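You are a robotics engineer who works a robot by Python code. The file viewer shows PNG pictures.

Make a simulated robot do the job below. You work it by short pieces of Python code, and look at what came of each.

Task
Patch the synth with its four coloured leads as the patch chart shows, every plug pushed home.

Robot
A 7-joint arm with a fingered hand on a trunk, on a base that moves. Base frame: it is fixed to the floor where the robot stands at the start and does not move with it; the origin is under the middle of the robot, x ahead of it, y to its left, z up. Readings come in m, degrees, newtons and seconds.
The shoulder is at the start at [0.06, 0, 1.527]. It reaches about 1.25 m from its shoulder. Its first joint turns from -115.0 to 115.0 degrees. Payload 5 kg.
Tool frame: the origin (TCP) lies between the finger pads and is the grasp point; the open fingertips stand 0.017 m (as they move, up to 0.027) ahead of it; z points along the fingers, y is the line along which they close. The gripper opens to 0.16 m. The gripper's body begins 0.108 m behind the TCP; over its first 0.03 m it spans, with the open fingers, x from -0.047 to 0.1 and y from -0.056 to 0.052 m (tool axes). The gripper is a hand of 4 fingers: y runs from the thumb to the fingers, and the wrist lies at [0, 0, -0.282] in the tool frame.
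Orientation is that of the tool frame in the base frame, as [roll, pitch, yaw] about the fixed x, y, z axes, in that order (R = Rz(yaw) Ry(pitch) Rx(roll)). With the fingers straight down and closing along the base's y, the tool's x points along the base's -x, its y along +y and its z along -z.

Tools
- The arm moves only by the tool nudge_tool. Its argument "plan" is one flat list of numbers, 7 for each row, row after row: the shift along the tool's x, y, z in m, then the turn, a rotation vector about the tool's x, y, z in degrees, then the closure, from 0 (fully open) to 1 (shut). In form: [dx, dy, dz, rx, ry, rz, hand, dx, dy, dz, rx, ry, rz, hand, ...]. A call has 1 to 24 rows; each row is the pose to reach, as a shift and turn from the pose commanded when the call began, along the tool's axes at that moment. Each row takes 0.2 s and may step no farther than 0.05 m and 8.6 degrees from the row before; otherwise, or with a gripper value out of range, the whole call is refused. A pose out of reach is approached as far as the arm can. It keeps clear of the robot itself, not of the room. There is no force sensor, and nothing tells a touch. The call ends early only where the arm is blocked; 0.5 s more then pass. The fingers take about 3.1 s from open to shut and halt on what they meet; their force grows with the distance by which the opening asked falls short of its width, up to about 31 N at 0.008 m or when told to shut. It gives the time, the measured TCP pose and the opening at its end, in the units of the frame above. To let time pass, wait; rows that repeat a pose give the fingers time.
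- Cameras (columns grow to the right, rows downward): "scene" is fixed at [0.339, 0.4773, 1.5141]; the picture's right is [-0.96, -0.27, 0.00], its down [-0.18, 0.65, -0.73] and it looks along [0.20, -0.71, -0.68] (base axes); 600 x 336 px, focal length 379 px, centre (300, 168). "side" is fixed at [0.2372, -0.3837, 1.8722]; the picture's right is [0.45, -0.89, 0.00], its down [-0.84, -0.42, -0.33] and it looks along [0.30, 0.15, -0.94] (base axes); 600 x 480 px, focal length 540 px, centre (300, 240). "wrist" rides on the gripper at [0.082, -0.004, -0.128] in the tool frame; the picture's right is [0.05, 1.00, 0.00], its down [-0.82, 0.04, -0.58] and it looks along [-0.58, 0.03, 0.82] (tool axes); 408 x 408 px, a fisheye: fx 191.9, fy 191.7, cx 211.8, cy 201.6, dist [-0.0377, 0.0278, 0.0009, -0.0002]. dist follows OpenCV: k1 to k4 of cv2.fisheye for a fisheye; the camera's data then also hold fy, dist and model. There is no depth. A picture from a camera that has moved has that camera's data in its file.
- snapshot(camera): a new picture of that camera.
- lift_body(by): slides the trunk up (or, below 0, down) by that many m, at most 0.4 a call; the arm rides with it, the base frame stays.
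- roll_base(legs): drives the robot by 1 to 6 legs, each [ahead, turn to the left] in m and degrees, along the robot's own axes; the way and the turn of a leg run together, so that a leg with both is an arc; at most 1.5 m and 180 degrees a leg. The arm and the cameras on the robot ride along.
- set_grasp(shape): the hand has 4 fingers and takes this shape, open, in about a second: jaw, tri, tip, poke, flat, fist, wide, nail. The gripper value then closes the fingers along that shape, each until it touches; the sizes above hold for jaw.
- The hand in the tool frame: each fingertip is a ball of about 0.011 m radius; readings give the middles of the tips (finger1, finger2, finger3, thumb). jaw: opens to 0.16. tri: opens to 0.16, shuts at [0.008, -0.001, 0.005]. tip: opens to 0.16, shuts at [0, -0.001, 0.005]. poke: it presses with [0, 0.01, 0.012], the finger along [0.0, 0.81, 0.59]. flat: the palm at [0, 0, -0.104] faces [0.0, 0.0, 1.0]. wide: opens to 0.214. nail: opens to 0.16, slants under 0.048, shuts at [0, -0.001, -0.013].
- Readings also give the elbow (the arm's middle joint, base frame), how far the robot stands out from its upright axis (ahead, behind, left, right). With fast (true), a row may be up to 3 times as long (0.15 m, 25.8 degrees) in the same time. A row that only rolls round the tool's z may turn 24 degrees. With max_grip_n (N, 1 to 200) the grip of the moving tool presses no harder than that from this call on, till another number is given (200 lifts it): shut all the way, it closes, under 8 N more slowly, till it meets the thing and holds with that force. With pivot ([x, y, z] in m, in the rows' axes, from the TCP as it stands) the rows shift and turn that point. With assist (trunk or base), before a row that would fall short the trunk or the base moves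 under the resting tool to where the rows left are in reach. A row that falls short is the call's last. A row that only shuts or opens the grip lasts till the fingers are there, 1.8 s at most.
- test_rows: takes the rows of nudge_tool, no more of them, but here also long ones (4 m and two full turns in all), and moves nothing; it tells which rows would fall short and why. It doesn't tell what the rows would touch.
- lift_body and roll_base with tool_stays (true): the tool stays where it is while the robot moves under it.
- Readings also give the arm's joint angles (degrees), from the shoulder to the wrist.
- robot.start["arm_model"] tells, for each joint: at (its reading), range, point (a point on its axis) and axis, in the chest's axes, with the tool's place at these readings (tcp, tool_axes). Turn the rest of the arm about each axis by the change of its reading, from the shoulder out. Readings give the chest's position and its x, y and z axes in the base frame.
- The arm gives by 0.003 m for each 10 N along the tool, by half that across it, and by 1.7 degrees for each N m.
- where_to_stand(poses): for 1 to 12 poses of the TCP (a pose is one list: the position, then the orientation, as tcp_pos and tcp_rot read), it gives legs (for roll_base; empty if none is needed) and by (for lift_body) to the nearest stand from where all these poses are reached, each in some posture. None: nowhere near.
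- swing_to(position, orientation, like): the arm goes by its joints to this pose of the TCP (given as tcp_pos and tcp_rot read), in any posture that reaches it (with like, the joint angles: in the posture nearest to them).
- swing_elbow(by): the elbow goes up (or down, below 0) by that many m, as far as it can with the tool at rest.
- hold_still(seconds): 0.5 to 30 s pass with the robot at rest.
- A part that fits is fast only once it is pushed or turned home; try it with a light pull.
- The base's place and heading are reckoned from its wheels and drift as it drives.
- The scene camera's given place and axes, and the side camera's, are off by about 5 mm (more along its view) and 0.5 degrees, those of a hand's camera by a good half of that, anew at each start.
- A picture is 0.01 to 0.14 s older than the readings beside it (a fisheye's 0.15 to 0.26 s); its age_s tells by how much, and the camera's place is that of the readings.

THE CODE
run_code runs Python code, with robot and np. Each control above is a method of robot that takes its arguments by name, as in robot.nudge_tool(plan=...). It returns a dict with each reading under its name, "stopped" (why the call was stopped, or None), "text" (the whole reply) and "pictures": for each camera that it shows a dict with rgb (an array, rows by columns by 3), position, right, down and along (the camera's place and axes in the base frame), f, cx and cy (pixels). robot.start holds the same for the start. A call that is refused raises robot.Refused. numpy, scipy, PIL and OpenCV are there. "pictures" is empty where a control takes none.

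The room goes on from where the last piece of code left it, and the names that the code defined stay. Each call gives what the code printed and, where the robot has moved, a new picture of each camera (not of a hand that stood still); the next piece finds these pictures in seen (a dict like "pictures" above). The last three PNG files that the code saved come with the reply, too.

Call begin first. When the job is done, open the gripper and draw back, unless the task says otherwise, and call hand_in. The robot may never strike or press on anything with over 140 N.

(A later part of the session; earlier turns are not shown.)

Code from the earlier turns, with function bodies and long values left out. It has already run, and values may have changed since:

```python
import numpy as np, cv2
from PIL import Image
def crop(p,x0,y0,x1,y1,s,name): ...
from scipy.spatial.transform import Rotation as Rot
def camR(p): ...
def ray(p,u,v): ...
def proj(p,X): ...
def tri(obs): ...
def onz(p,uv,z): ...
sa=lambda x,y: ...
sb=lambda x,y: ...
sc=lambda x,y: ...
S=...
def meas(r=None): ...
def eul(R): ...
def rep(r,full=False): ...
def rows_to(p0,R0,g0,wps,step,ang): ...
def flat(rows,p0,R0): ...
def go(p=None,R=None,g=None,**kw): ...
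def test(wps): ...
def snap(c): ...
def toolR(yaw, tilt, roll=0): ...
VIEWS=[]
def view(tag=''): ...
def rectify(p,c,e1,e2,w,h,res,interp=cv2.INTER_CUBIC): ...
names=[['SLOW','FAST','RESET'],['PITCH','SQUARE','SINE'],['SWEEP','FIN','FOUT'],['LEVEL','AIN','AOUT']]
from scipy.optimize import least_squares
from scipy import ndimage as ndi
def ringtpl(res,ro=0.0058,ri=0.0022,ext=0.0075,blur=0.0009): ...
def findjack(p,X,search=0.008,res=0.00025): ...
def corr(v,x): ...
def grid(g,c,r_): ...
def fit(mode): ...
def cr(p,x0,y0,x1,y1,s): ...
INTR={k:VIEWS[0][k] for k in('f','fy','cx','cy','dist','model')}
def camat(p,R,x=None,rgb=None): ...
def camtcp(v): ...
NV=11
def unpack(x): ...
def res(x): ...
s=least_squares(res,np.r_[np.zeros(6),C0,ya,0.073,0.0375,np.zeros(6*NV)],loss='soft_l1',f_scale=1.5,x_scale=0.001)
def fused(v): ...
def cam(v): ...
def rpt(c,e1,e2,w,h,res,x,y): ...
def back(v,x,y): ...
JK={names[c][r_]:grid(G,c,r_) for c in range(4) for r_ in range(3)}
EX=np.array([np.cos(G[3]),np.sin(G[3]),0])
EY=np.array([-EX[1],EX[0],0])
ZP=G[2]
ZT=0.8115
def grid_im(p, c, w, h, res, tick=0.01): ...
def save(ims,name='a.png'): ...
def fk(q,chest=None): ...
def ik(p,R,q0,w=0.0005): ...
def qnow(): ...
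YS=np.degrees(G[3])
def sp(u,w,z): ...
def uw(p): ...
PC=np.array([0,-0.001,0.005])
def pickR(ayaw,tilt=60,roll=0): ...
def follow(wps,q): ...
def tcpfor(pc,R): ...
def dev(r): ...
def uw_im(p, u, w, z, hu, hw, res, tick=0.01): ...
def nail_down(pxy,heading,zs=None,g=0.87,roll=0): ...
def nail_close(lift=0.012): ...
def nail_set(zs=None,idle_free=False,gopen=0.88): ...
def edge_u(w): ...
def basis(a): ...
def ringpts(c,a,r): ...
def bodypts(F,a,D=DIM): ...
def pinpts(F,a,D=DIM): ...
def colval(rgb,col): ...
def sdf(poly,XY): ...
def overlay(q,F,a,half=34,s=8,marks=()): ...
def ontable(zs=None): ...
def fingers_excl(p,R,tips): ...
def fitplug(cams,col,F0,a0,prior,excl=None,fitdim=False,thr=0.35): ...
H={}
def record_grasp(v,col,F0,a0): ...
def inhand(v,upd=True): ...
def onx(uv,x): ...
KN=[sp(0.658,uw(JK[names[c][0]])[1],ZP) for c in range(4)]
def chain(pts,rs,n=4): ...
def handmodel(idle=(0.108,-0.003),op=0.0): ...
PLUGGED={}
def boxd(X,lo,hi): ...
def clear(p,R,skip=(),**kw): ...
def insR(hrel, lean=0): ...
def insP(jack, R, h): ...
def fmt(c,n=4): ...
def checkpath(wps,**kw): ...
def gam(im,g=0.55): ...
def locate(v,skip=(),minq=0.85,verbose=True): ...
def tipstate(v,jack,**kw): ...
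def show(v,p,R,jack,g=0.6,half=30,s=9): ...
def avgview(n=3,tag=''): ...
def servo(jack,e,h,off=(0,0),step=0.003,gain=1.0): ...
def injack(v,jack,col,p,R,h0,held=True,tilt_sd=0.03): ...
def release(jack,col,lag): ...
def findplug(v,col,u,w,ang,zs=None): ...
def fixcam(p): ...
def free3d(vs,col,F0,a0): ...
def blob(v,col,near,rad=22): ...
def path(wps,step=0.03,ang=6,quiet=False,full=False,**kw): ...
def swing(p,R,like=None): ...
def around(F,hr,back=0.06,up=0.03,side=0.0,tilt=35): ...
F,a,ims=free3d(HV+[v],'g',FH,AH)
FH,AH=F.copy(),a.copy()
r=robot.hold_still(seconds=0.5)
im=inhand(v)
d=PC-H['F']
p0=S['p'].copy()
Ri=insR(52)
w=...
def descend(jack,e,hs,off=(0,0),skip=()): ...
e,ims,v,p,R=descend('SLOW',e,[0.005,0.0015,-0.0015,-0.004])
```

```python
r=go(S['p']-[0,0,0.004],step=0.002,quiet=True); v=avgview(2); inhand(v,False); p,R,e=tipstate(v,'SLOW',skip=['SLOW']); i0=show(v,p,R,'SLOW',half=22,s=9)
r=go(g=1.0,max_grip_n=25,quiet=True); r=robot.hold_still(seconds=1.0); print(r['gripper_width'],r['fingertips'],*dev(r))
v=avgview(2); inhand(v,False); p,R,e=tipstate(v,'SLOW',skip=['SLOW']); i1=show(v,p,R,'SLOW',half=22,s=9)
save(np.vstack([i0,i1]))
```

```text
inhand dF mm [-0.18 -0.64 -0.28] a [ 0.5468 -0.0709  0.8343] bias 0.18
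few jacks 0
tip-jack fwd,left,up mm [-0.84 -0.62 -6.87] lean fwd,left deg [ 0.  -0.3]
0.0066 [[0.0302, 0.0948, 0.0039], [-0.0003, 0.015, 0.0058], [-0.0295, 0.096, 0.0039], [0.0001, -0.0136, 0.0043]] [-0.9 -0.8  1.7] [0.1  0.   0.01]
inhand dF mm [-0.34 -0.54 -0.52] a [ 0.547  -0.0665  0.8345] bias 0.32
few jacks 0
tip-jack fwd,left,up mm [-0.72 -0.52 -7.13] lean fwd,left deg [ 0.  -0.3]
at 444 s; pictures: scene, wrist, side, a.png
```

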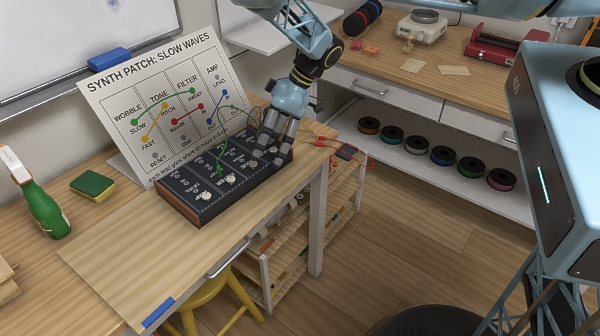

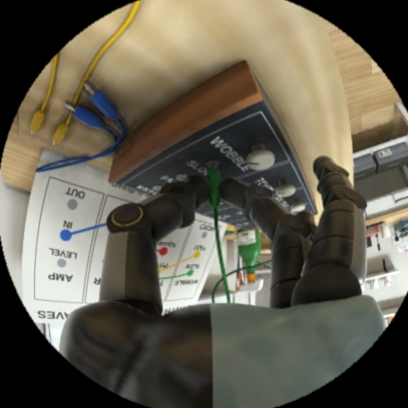

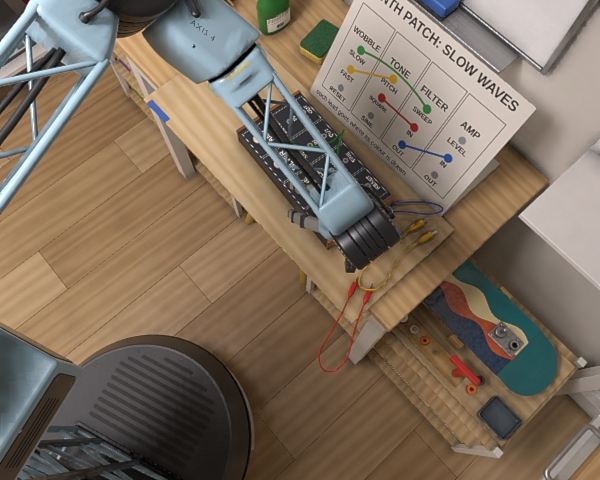

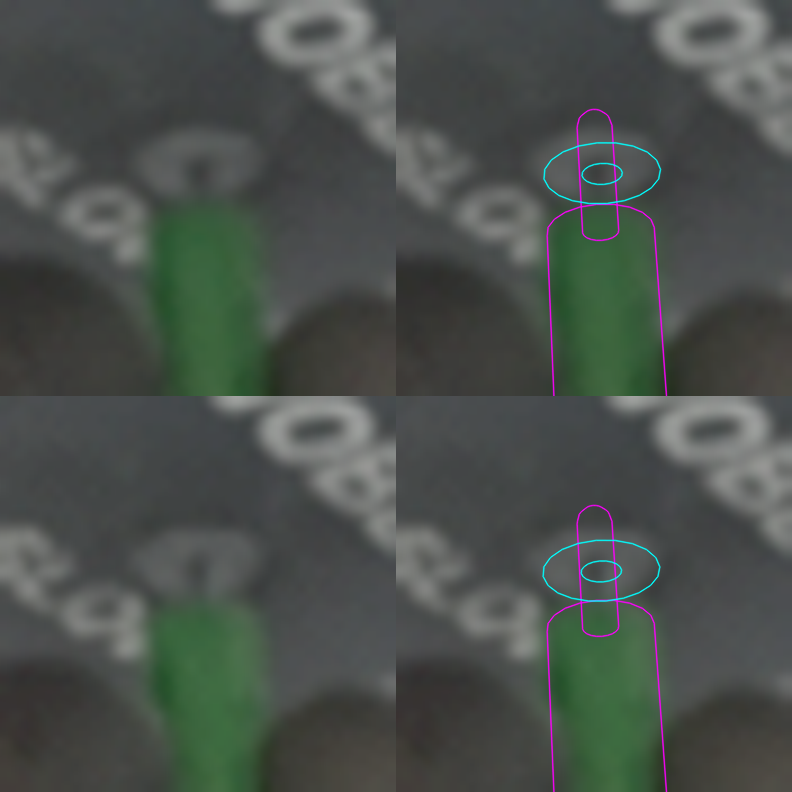

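```python
PS=unpack(s.x) if hasattr(s,'x') and len(s.x)>70 else None
print(PS is not None)
ORES=0.00025; OC=sp(0.722,0.1615,ZP); OW,OH=0.32,0.18
a_=np.arange(int(round(OW/ORES))+1)*ORES-OW/2; b_=np.arange(int(round(OH/ORES))+1)*ORES-OH/2
OX=OC+a_[None,:,None]*EY+b_[:,None,None]*EX
num=0;den=0
for i in range(NV):
    p_,R_=PS[i]; q=camat(p_,R_,rgb=VIEWS[i]['rgb']); im=rectify(q,OC,EY,EX,OW,OH,ORES).astype(np.float32).mean(2)
    d=OX-q['position']; L=np.linalg.norm(d,axis=2); w_=((-d[...,2]/L)/L)**5
    uv=proj(q,OX); ok=np.hypot(uv[...,0]-211.8,uv[...,1]-201.6)<195
    # hide what the fingers and knobs cover
    hm=handmodel(idle=(0.125,-0.015),op=0.075); occ=np.zeros((408,408),np.uint8)
    sph=[(p_+R_@m[:3],m[3]+0.012) for k in('thumb','f2','f1','f3') for m in hm[k]]+[(k+[0,0,z],0.013) for k in KN for z in(0.004,0.01,0.015)]
    for c,r_ in sph:
        u=proj(q,c); cv2.circle(occ,(int(u[0]),int(u[1])),int(q['f']*r_/np.linalg.norm(c-q['position'])*1.1)+1,1,-1)
    occ[296:]=1; ok&=cv2.remap(occ,uv[...,0].astype(np.float32),uv[...,1].astype(np.float32),cv2.INTER_NEAREST)==0
    bg=cv2.GaussianBlur(ndi.minimum_filter(im,41),(0,0),20); fg=cv2.GaussianBlur(ndi.maximum_filter(im,81),(0,0),30)
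    n_=(im-bg)/np.maximum(fg-bg,30); w_=w_*cv2.GaussianBlur(cv2.erode(ok.astype(np.uint8),np.ones((9,9))).astype(np.float32),(0,0),3)
    num=num+n_*w_; den=den+w_
ORTHO=(num/np.maximum(den,1e-9)).astype(np.float32); OVALID=den>1
Image.fromarray(np.clip(ORTHO*255,0,255).astype(np.uint8)).save('a.png')
```

```text
True
at 444 s; pictures: a.png
```

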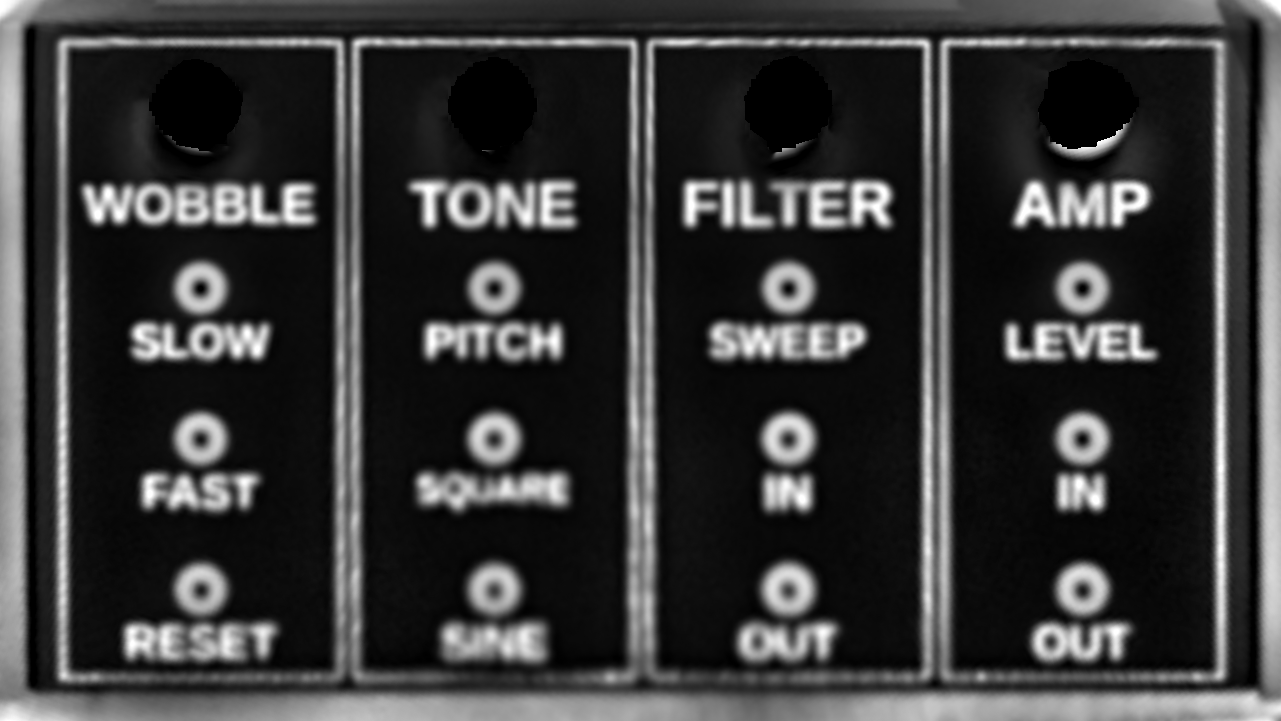

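```python
SS=3
gx=(np.arange(408*SS)+0.5)/SS-0.5
xx,yy=np.meshgrid((gx-INTR['cx'])/INTR['f'],(gx-INTR['cy'])/INTR['fy']); td=np.hypot(xx,yy); th=td.copy(); k_=INTR['dist']
for i in range(12): th-=(th*(1+k_[0]*th**2+k_[1]*th**4+k_[2]*th**6+k_[3]*th**8)-td)/(1+3*k_[0]*th**2+5*k_[1]*th**4+7*k_[2]*th**6+9*k_[3]*th**8)
RAYS=np.stack([np.sin(th)*xx/np.maximum(td,1e-9),np.sin(th)*yy/np.maximum(td,1e-9),np.cos(th)],-1).astype(np.float32)
def render(q):
    d=RAYS@camR(q).astype(np.float32); t=(ZP-q['position'][2])/np.minimum(d[...,2],-1e-3); X=(q['position']-OC).astype(np.float32)+d*t[...,None]
    mx=((X@EY+OW/2)/ORES).astype(np.float32); my=((X@EX+OH/2)/ORES).astype(np.float32)
    im=cv2.remap(ORTHO,mx,my,cv2.INTER_LINEAR); return cv2.GaussianBlur(im,(0,0),0.65*SS)
FEAT=[]
for c in range(4):
    for r_ in range(3):
        J=JK[names[c][r_]]; FEAT+=[J,J+EX*0.013-EY*0.008,J+EX*0.013+EY*0.008]
    J=JK[names[c][0]]; FEAT+=[J-EX*0.021+EY*y for y in(-0.018,-0.006,0.006,0.018)]
for y in(-0.0345,0.0368,0.1103,0.1838,0.255): FEAT.append(JK['SLOW']-EX*0.0615+EY*y)
def locate(v,skip=(),minq=0.88,verbose=True):
    p0,R0=fused(v); p,R=p0,R0; g=v['rgb'].astype(np.float32).mean(2); hw=5; sr=3
    gu=cv2.resize(g,None,fx=SS,fy=SS,interpolation=cv2.INTER_CUBIC)
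    for it in range(2):
        q=camat(p,R); ren=render(q); ob=[]
        for X in FEAT:
            d=X-q['position']
            if -d[2]/np.linalg.norm(d)<0.3 or any(np.linalg.norm(X-JK[k])<0.004 for k in list(skip)+list(PLUGGED)): continue
            u=proj(q,X); c=np.round((u+0.5)*SS-0.5).astype(int); n=hw*SS; m=(hw+sr)*SS
            if c.min()<m or c.max()>408*SS-m-1: continue
            T=ren[c[1]-n:c[1]+n+1,c[0]-n:c[0]+n+1]; W=gu[c[1]-m:c[1]+m+1,c[0]-m:c[0]+m+1]
            M=cv2.matchTemplate(W,T,cv2.TM_CCOEFF_NORMED); iy,ix=np.unravel_index(M.argmax(),M.shape); sc_=M.max()
            if sc_<minq or not(0<iy<M.shape[0]-1 and 0<ix<M.shape[1]-1): continue
            dx=0.5*(M[iy,ix-1]-M[iy,ix+1])/(M[iy,ix-1]-2*sc_+M[iy,ix+1]); dy=0.5*(M[iy-1,ix]-M[iy+1,ix])/(M[iy-1,ix]-2*sc_+M[iy+1,ix])
            ob.append((X,u+np.array([ix+dx-sr*SS,iy+dy-sr*SS])/SS))
        if len(ob)<3: print('few features',len(ob)); return p0,R0
        XX=np.array([o[0] for o in ob]); UU=np.array([o[1] for o in ob])
        def f(x): return np.r_[x[:3]/0.0008,x[3:]/0.002,((proj(camat(p0+x[:3],Rot.from_rotvec(x[3:]).as_matrix()@R0),XX)-UU)/0.2).ravel()]
        s_=least_squares(f,np.zeros(6),loss='cauchy' if it else 'soft_l1',x_scale=0.001,f_scale=1.5); p=p0+s_.x[:3]; R=Rot.from_rotvec(s_.x[3:]).as_matrix()@R0
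    if verbose: print('loc',len(ob),'feat; shift',np.round(s_.x[:3]*1000,1),np.round(np.degrees(s_.x[3:]),2),'med px',round(float(np.median(np.abs(s_.fun[6:]))*0.2),2))
    return p,R
p,R,e=tipstate(v,'SLOW',skip=['SLOW'])
def push(jack,col,steps,gap):
    ims=[]
    for dz in steps:
        r=go(S['p']-[0,0,dz],step=0.002,quiet=True); v=avgview(2); p,R=locate(v,skip=[jack],verbose=False); lag=(p-S['p'])
        print('w',r['gripper_width'],'lag',np.round(lag*1000,1),np.round(Rot.from_matrix(R@S['R'].T).as_rotvec(degrees=True),2),'pinch h %.1f'%(((p+R@PC)[2]-ZP)*1000))
        F,a,im=injack(v,jack,col,p,R,max(gap-0.6*dz,0.0005)); gap=F[2]-ZP; ims.append(im[:,60:-60])
        if r['gripper_width']<0.003 or lag[2]>0.0085: break
    save(ims); return gap,lag[2]
gap,lag=push('SLOW','g',[0.004,0.004,0.003,0.002],0.008)
```

```text
loc 9 feat; shift [0.9 1.2 0.3] [ 0.02  0.01 -0.01] med px 0.08
tip-jack fwd,left,up mm [ 0.6   0.28 -6.85] lean fwd,left deg [ 0.  -0.3]
w 0.0066 lag [0.7 0.8 2.1] [0.04 0.04 0.04] pinch h 21.2
SLOW gap mm 5.2 xy [-0.1  0.2] lean [-0.5  0.2] bias 0.19
few features 2
w 0.007 lag [-0.2 -0.7  1.7] [0.07 0.04 0.02] pinch h 16.8
SLOW gap mm 0.2 xy [ 0.1 -0.3] lean [-0.9  0.9] bias 0.31
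few features 2
w 0.0071 lag [-0.  -0.7  1.8] [ 0.08 -0.    0.02] pinch h 13.9
SLOW gap mm -2.0 xy [ 0.  -0.5] lean [-1.1  0.6] bias 0.17
few features 0
w 0.0072 lag [-0.1 -0.8  2.8] [ 0.09 -0.05  0.02] pinch h 12.9
SLOW gap mm -2.7 xy [-0.  -0.3] lean [-1.4  0.4] bias 0.39
at 448 s; pictures: scene, wrist, side, a.png
```

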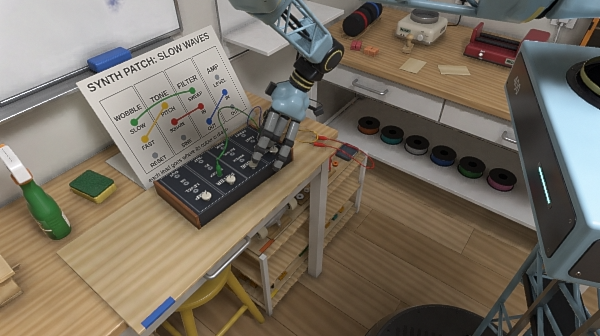

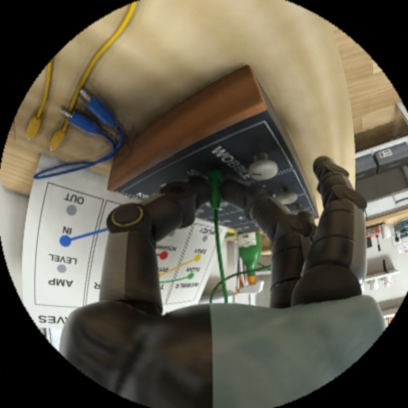

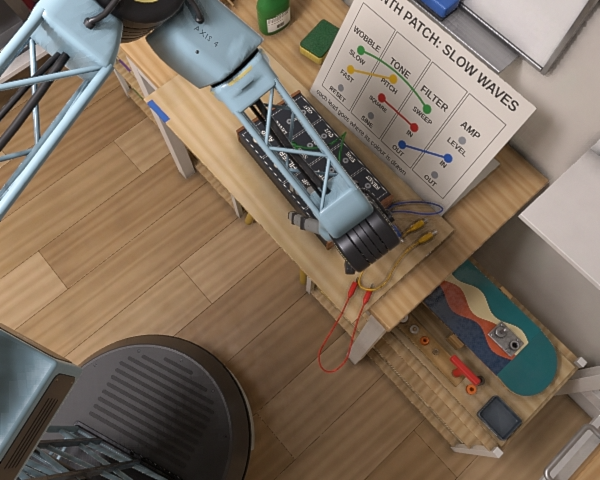

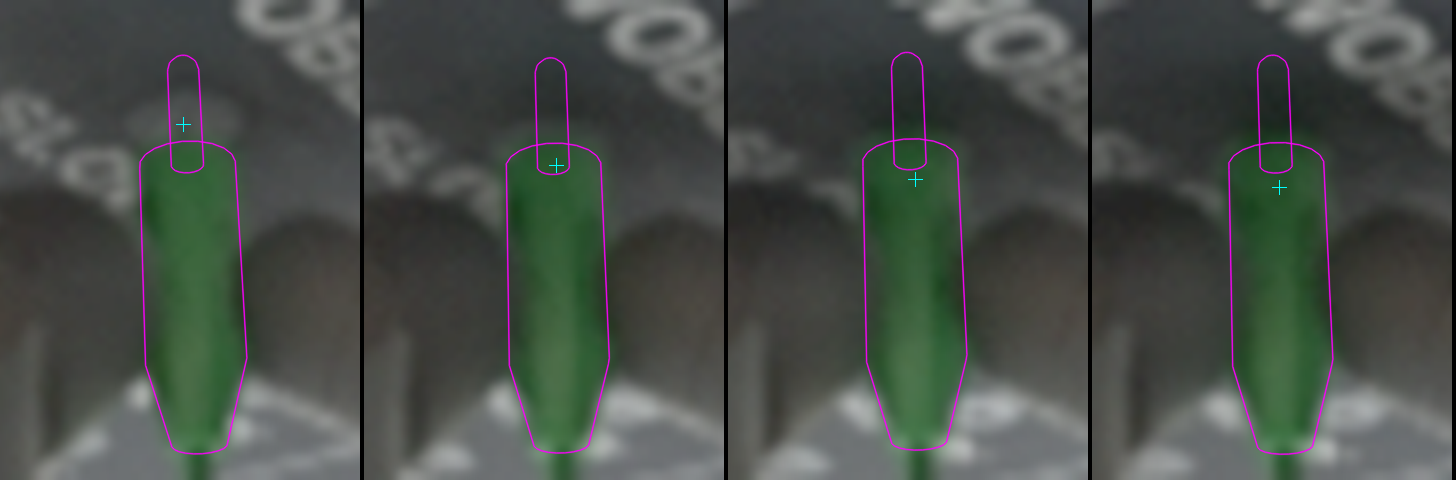

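```python
def fused(v):
    L=[v['cmd'],v['tcp'],camtcp(v)]; m=(L[1][0]+L[2][0])/2
    w=np.array([0.44,0.28,0.28]) if np.linalg.norm(m-L[0][0])<0.0026 else np.array([0.0,0.5,0.5])
    return sum(a*l[0] for a,l in zip(w,L)),Rot.from_matrix([l[1] for l in L]).mean(np.array([0.44,0.28,0.28]) if np.linalg.norm(m-L[0][0])<0.008 else w).as_matrix()
gap,lag=push('SLOW','g',[0.0,0.0015],0.0008)
im=release('SLOW','g',lag)
go(S['p']-S['R'][:,2]*0.10,step=0.015)
v=avgview(3); p,R=locate(v); F,a,im2=injack(v,'SLOW','g',p,R,0.0005); save([im,im2],'b.png')
```

```text
few features 2
w 0.0072 lag [-0.3 -1.4  4.9] [ 0.09 -0.05  0.01] pinch h 15.0
SLOW gap mm -0.7 xy [ 0.1 -0.7] lean [-1.5  0.3] bias 0.38
few features 2
w 0.0073 lag [-1.2 -0.7  6. ] [ 0.05 -0.11  0.01] pinch h 14.6
SLOW gap mm -1.5 xy [-0.2  0.2] lean [-0.6 -0.4] bias 0.30
loc 9 feat; shift [ 1.2  1.3 -0.1] [0.03 0.04 0.01] med px 0.08
SLOW gap mm 1.1 xy [-0.1  0. ] lean [0.8 0.4] bias 0.45
t 456.5 stop None p [ 0.5995 -0.3005  0.9722] rot [175.4, 33.0, -156.7] w 0.0227 dp_mm [-0.5  0.1  0.3] dR [0.02 0.18 0.01]
loc 29 feat; shift [0.9 1.6 0.1] [ 0.06 -0.01 -0.  ] med px 0.06
SLOW gap mm 1.1 xy [-0.1  1. ] lean [-0.7  0.1] bias 0.22
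at 457 s; pictures: scene, wrist, side, a.png, b.png
```

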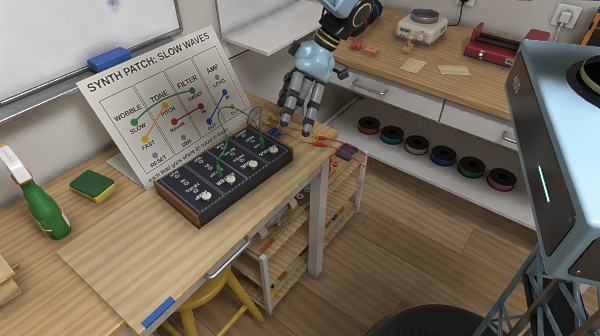

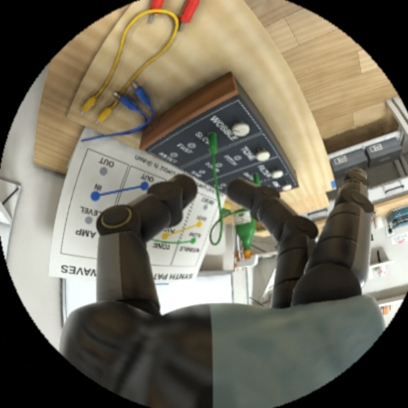

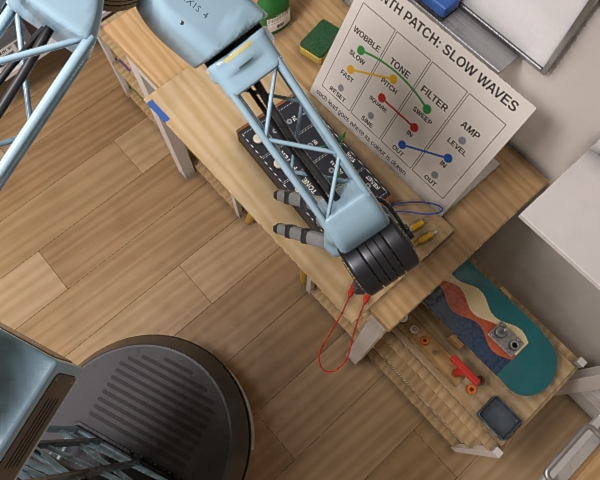

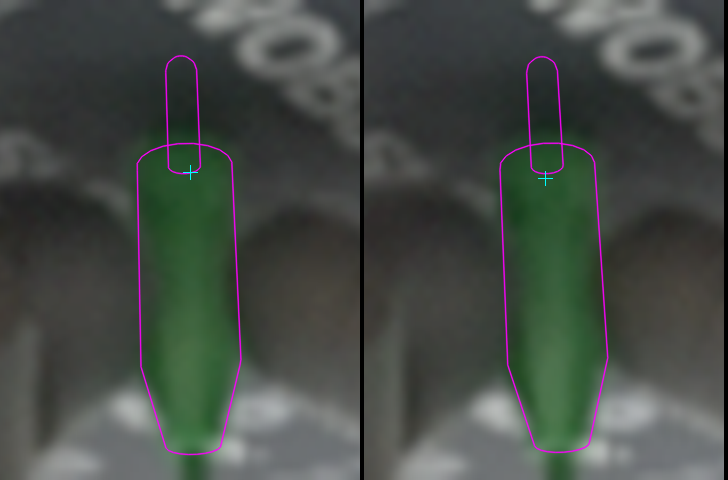

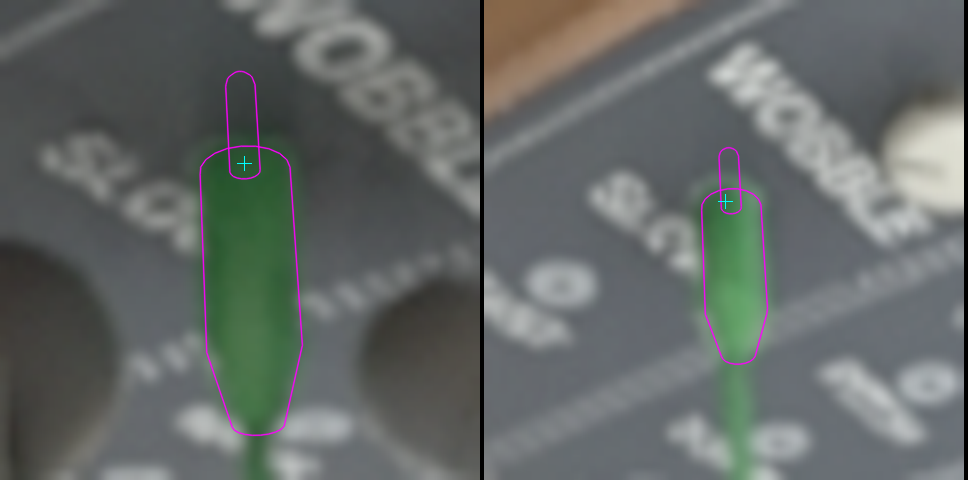

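```python
go(sp(0.66,-0.08,1.0),toolR(YS+20,10),0.5,ang=7,quiet=True)
RV=[]
for p_,R_ in[(sp(0.72,-0.07,0.96),toolR(YS,0)),(sp(0.78,-0.08,0.93),toolR(YS,10))]:
    print(fmt(clear(p_,R_,op=0.035))); go(p_,R_,full=True); RV.append(avgview(2,'right'))
save([uw_im(cam(x),0.72,-0.06,ZT+0.005,0.34,0.26,0.00033,0.02) for x in RV])
save([cr(snap('scene'),170,80,380,220,5)],'b.png')
```

```text
f1-SLOW 62 f3-SLOW 72 f2-SLOW 81 f1-knob0 82
t 460.0 stop None p [ 0.6156 -0.3821  0.96  ] rot [-179.8, 0.0, 154.0] w 0.0787 dp_mm [ 0.4 -1.5  0. ] dR [-0.18  0.09  0.19]
  tips [[0.0301, 0.1227, -0.013], [-0.0005, 0.0495, 0.0066], [-0.0299, 0.1233, -0.0156], [-0.0003, -0.0524, 0.0034]] 
  q [-8.7, 81.9, -65.7, 99.4, -94.7, -64.8, 28.2] elbow [0.557, 0.036, 1.4321] chest [0.0001, 0.0, 1.3825] base [-0.0044, 0.0011, 0.0]
f1-SLOW 48 f1-synth 60 f2-synth 62 f3-synth 71
t 461.6 stop None p [ 0.6649 -0.4161  0.9286] rot [-180.0, 9.7, 153.8] w 0.0787 dp_mm [ 0.3 -0.  -1.4] dR [ 0.13  0.27 -0.01]
  tips [[0.0301, 0.1227, -0.013], [-0.0005, 0.0495, 0.0066], [-0.0299, 0.1233, -0.0156], [-0.0003, -0.0524, 0.0034]] 
  q [-6.0, 84.2, -63.2, 95.6, -83.7, -58.5, 24.0] elbow [0.5597, 0.014, 1.4157] chest [0.0002, -0.0001, 1.3827] base [-0.0044, 0.0011, 0.0]
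at 462 s; pictures: scene, wrist, side, a.png, b.png
```

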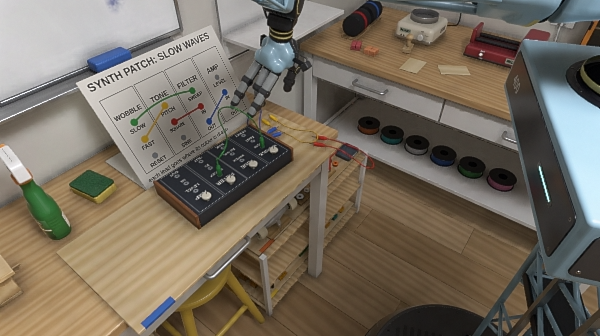

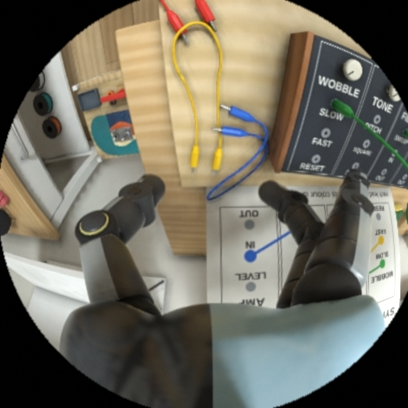

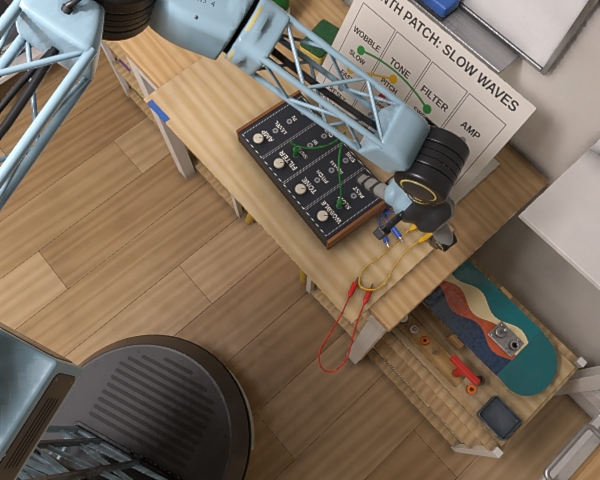

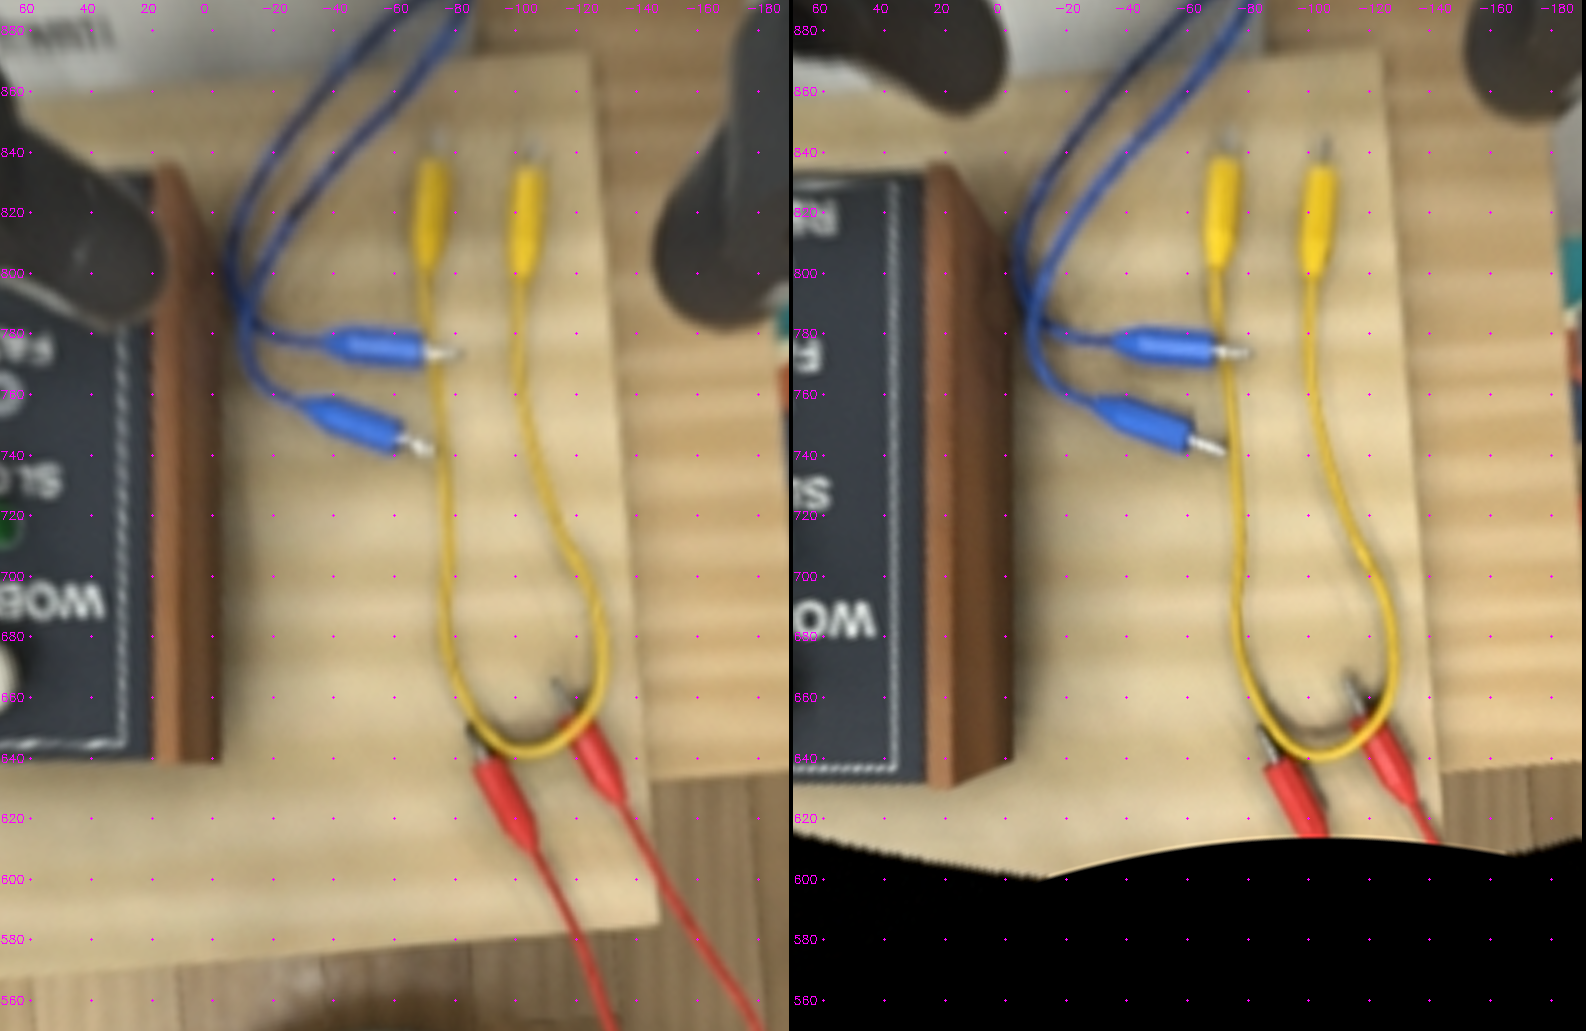

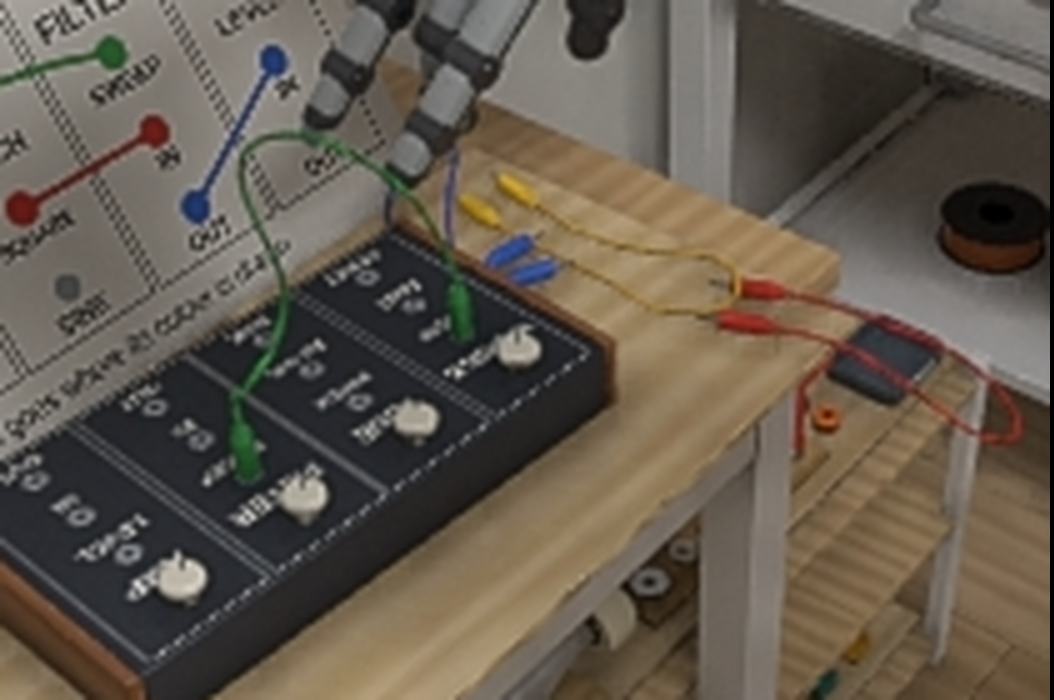

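```python
for vv in RV:
    findplug(vv,'b',0.745,-0.060,-108); findplug(vv,'b',0.7745,-0.069,-94)
Rg=toolR(YS+95,0); pc=sp(0.7425,-0.053,ZT+0.013)
w=[(sp(0.72,-0.10,0.96),toolR(YS+40,0)),(tcpfor(pc+[0,0,0.09],Rg),Rg),(tcpfor(pc,Rg),Rg),(tcpfor(pc-EX*0.05,Rg),Rg)]
checkpath(w,op=0.003,idle=(0.125,-0.015)); print(fmt(clear(*w[2],op=0.003,idle=(0.125,-0.015)),8)); test(w)
path([(p,R,0.905) for p,R in w[:2]],ang=7,full=True); robot.hold_still(seconds=1)
go(tcpfor(pc+[0,0,0.02],Rg),step=0.015); v=view(); crop(v,60,60,400,300,3.5,'a.png')
```

```text
face [ 0.7455 -0.0604  0.8165] dir -110.1 bias 0.49
face [ 0.7743 -0.0683  0.8165] dir -95.1 bias 0.50
face [ 0.7457 -0.0595  0.8165] dir -110.3 bias 0.55
face [ 0.7744 -0.0677  0.8165] dir -94.8 bias 0.54
clear: f2-board 1 thumb-board 2 f3-synth 19 f1-board 22 thumb-synth 36
f2-board 1 thumb-board 2 f3-synth 19 f1-board 22 f3-board 22 thumb-synth 31 f2-synth 41 f3-knob0 61
every row is in reach
fingertips at the last pose, as now bent (base frame): [[0.471, -0.336, 0.842], [0.55, -0.335, 0.823], [0.492, -0.28, 0.844], [0.645, -0.372, 0.825]]
t 465.4 stop None p [ 0.6439 -0.3758  0.9171] rot [179.7, 0.0, -111.3] w 0.015 dp_mm [ 2.  -0.9 -2.4] dR [ 0.11  0.28 -0.11]
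  tips [[0.0297, 0.1196, -0.0093], [0.0001, 0.0186, 0.0067], [-0.0295, 0.1218, -0.013], [-0.0001, -0.0192, 0.0034]] 
  q [-7.7, 85.0, -63.2, 94.0, -93.8, -63.1, -63.0] elbow [0.5616, 0.0283, 1.4068] chest [0.0004, -0.0005, 1.3828] base [-0.0044, 0.0011, 0.0]
t 467.8 stop None p [ 0.6406 -0.375   0.8486] rot [179.8, 0.1, -111.3] w 0.015 dp_mm [-1.3 -0.1 -0.9] dR [ 0.17  0.15 -0.11]
at 468 s; pictures: scene, wrist, side, a.png
```

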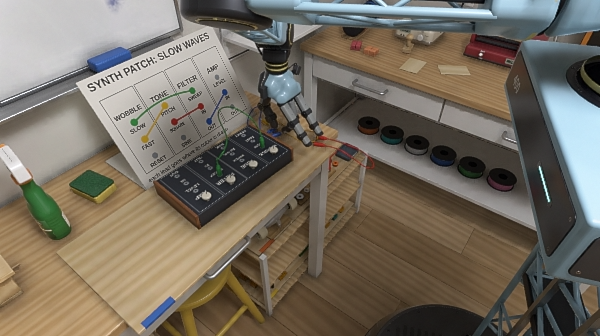

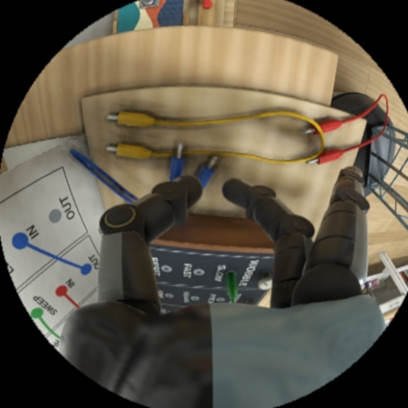

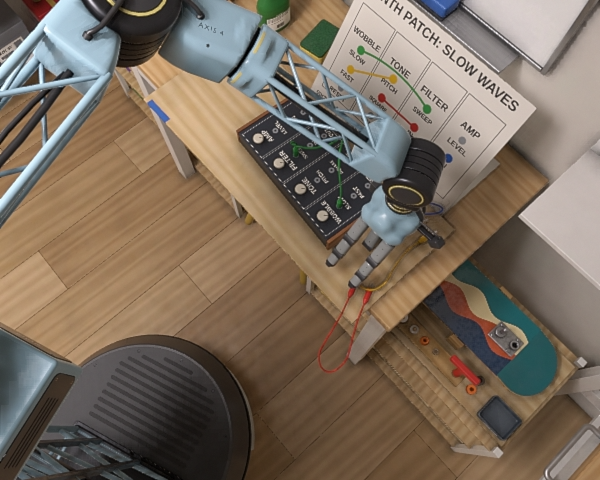

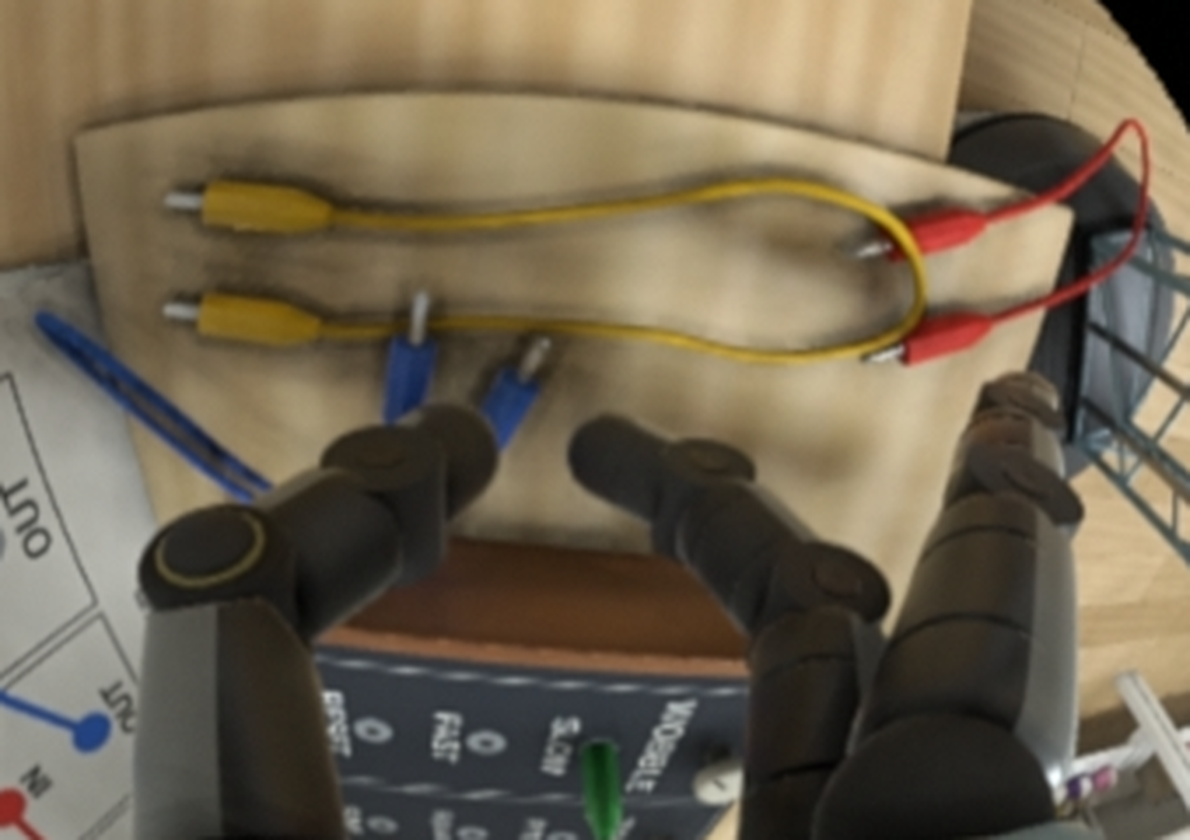

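```python
pc=sp(0.7435,-0.048,ZT+0.0128)
r=go(tcpfor(pc,Rg),step=0.005); v1=view()
r=go(tcpfor(pc-EX*0.052-EY*0.003,Rg),step=0.008); v2=view()
go(S['p']+[0,0,0.08],step=0.015); v3=view()
save([cr(v1,100,100,340,260,2.4),cr(v2,100,100,340,260,2.4)],'b.png'); save(uw_im(cam(v3),0.74,-0.06,ZT+0.005,0.26,0.18,0.00028,0.02))
```

```text
t 469.6 stop None p [ 0.6451 -0.3723  0.8307] rot [179.7, 0.1, -111.3] w 0.015 dp_mm [ 0.1 -1.4  1.4] dR [ 0.2   0.24 -0.11]
t 471.9 stop None p [ 0.5954 -0.3498  0.8301] rot [179.8, 0.1, -111.3] w 0.015 dp_mm [-1.7  0.8  0.8] dR [ 0.17  0.15 -0.11]
t 474.1 stop None p [ 0.5955 -0.3503  0.9099] rot [179.7, 0.1, -111.3] w 0.015 dp_mm [-1.6  0.3  0.6] dR [ 0.2   0.24 -0.11]
at 475 s; pictures: scene, wrist, side, b.png, a.png
```

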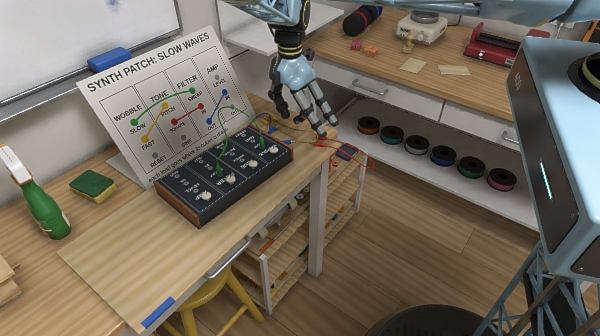

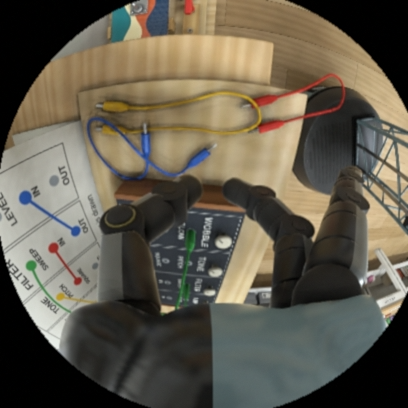

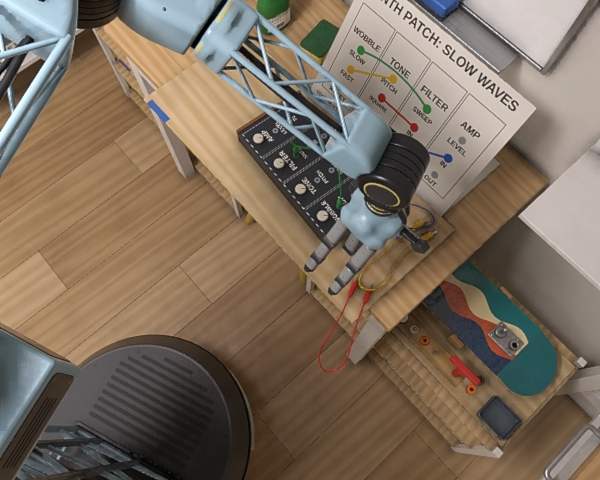

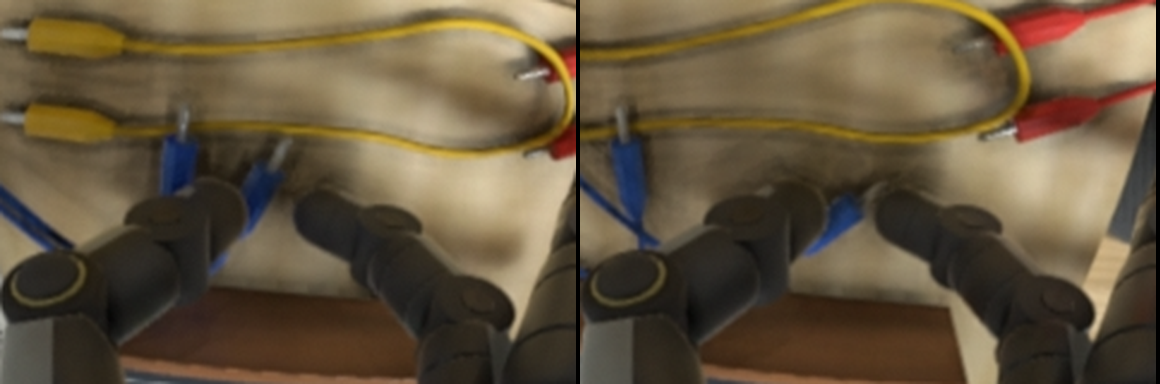

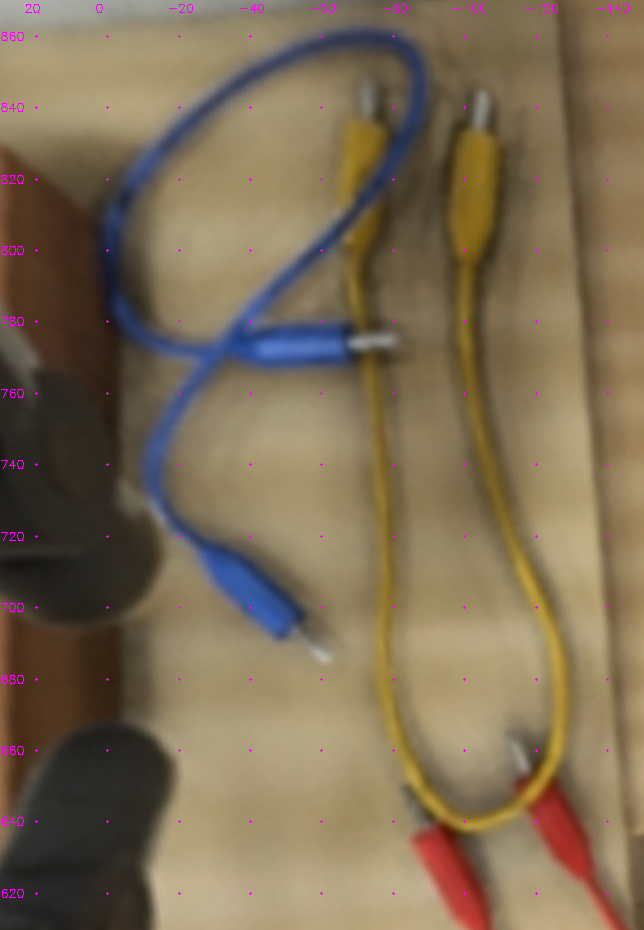

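```python
r=robot.set_grasp(shape='nail'); S['g']=0
go(sp(0.70,-0.05,0.90),toolR(YS+86,0),0.83,quiet=True); robot.hold_still(seconds=1.5)
v=view(); F,a,an,im=findplug(v,'b',0.696,-0.051,-132)
v1=nail_down(F-a*0.011,YS+86,g=0.83)
save([im,cr(v1,110,110,400,260,3.6)])
```

```text
face [ 0.6951 -0.0517  0.8165] dir -132.6 bias 0.52
down [-0.1 -1.2 -1.1] [0.15 0.26 0.29] 0.0278 None
at 482 s; pictures: scene, wrist, side, a.png
```

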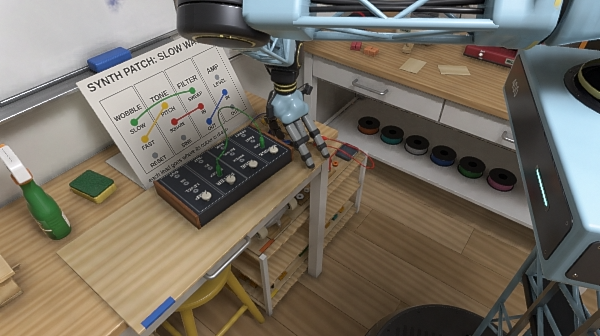

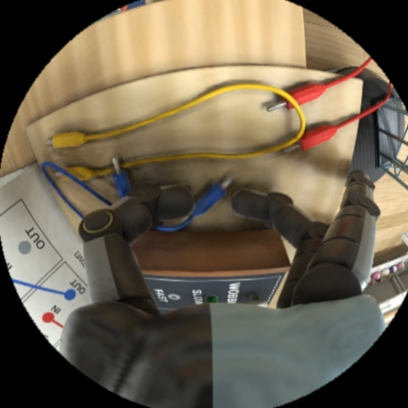

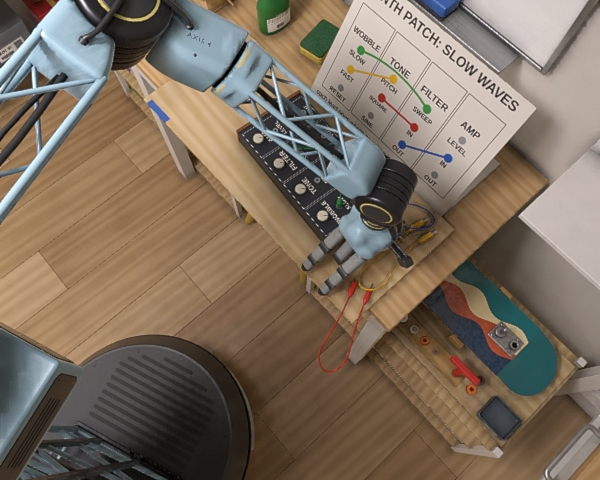

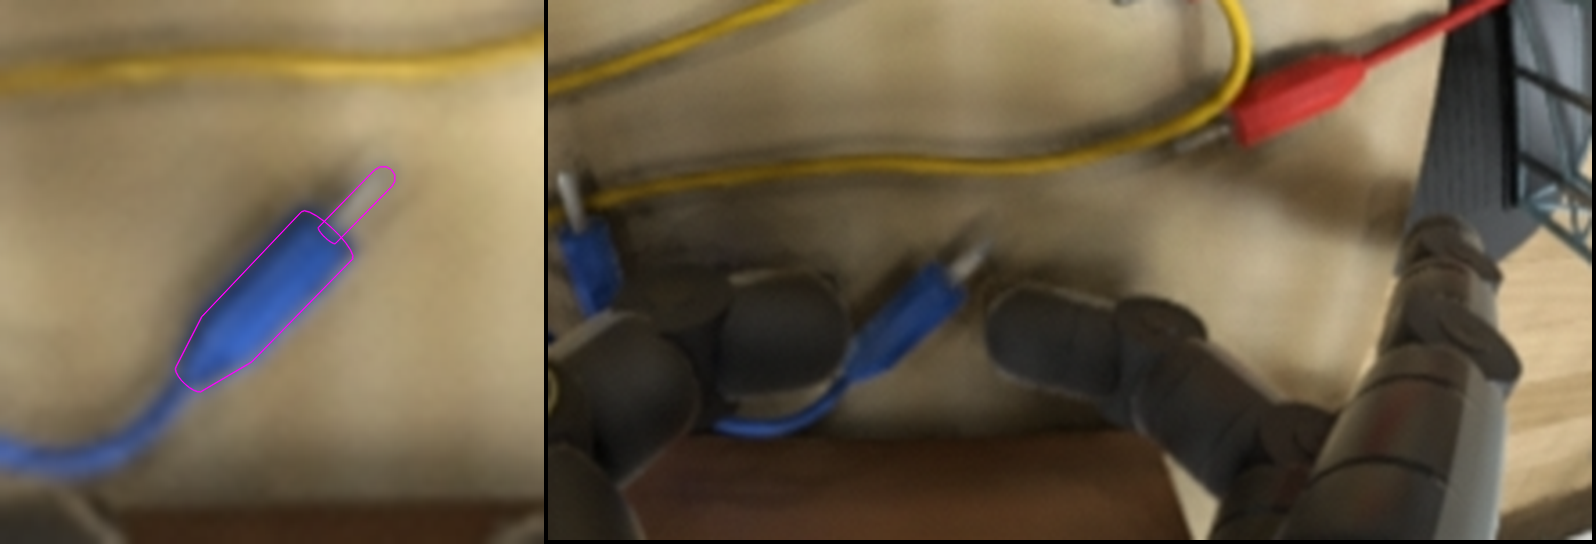

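```python
v2=nail_close(0.02); save([cr(v2,160,140,270,250,4)])
if S['last']['gripper_width']>0.002:
    w=[(S['p']+[0,0,0.12],S['R']),(sp(0.72,-0.055,1.10),S['R']),(sp(0.72,-0.055,1.27),S['R'])]; test(w)
    path([(p,R,None) for p,R in w],step=0.02,full=True)
    robot.hold_still(seconds=1)
```

```text
shut [-1.2  0.5  1.2] [0.55 0.95 0.19] 0.0053 [[0.0309, 0.1108, -0.0038], [0.0001, 0.0105, -0.0116], [-0.0303, 0.1111, -0.0047], [0.0, -0.017, -0.0149]]
lift [0.  1.1 0.2] [0.   0.   0.29] 0.0039 [[0.0299, 0.1017, 0.0009], [-0.0001, 0.0093, -0.0125], [-0.0296, 0.1017, 0.0006], [-0.0003, -0.017, -0.0142]]
every row is in reach
fingertips at the last pose, as now bent (base frame): [[0.518, -0.342, 1.269], [0.613, -0.362, 1.282], [0.549, -0.29, 1.269], [0.636, -0.376, 1.284]]
t 490.7 stop None p [ 0.6244 -0.3661  1.2695] rot [180.0, -0.1, -119.9] w 0.0038 dp_mm [ 2.6  1.  -0.5] dR [-0.09  0.05  0.29]
  tips [[0.0299, 0.1017, 0.0009], [-0.0001, 0.0093, -0.0125], [-0.0296, 0.1017, 0.0006], [-0.0003, -0.017, -0.0142]] 
  q [-15.4, 62.0, -83.7, 98.4, -117.1, -80.5, -49.1] elbow [0.4997, 0.0757, 1.609] chest [0.0007, -0.0011, 1.3765] base [-0.0044, 0.0011, 0.0]
at 492 s; pictures: scene, wrist, side, a.png
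```

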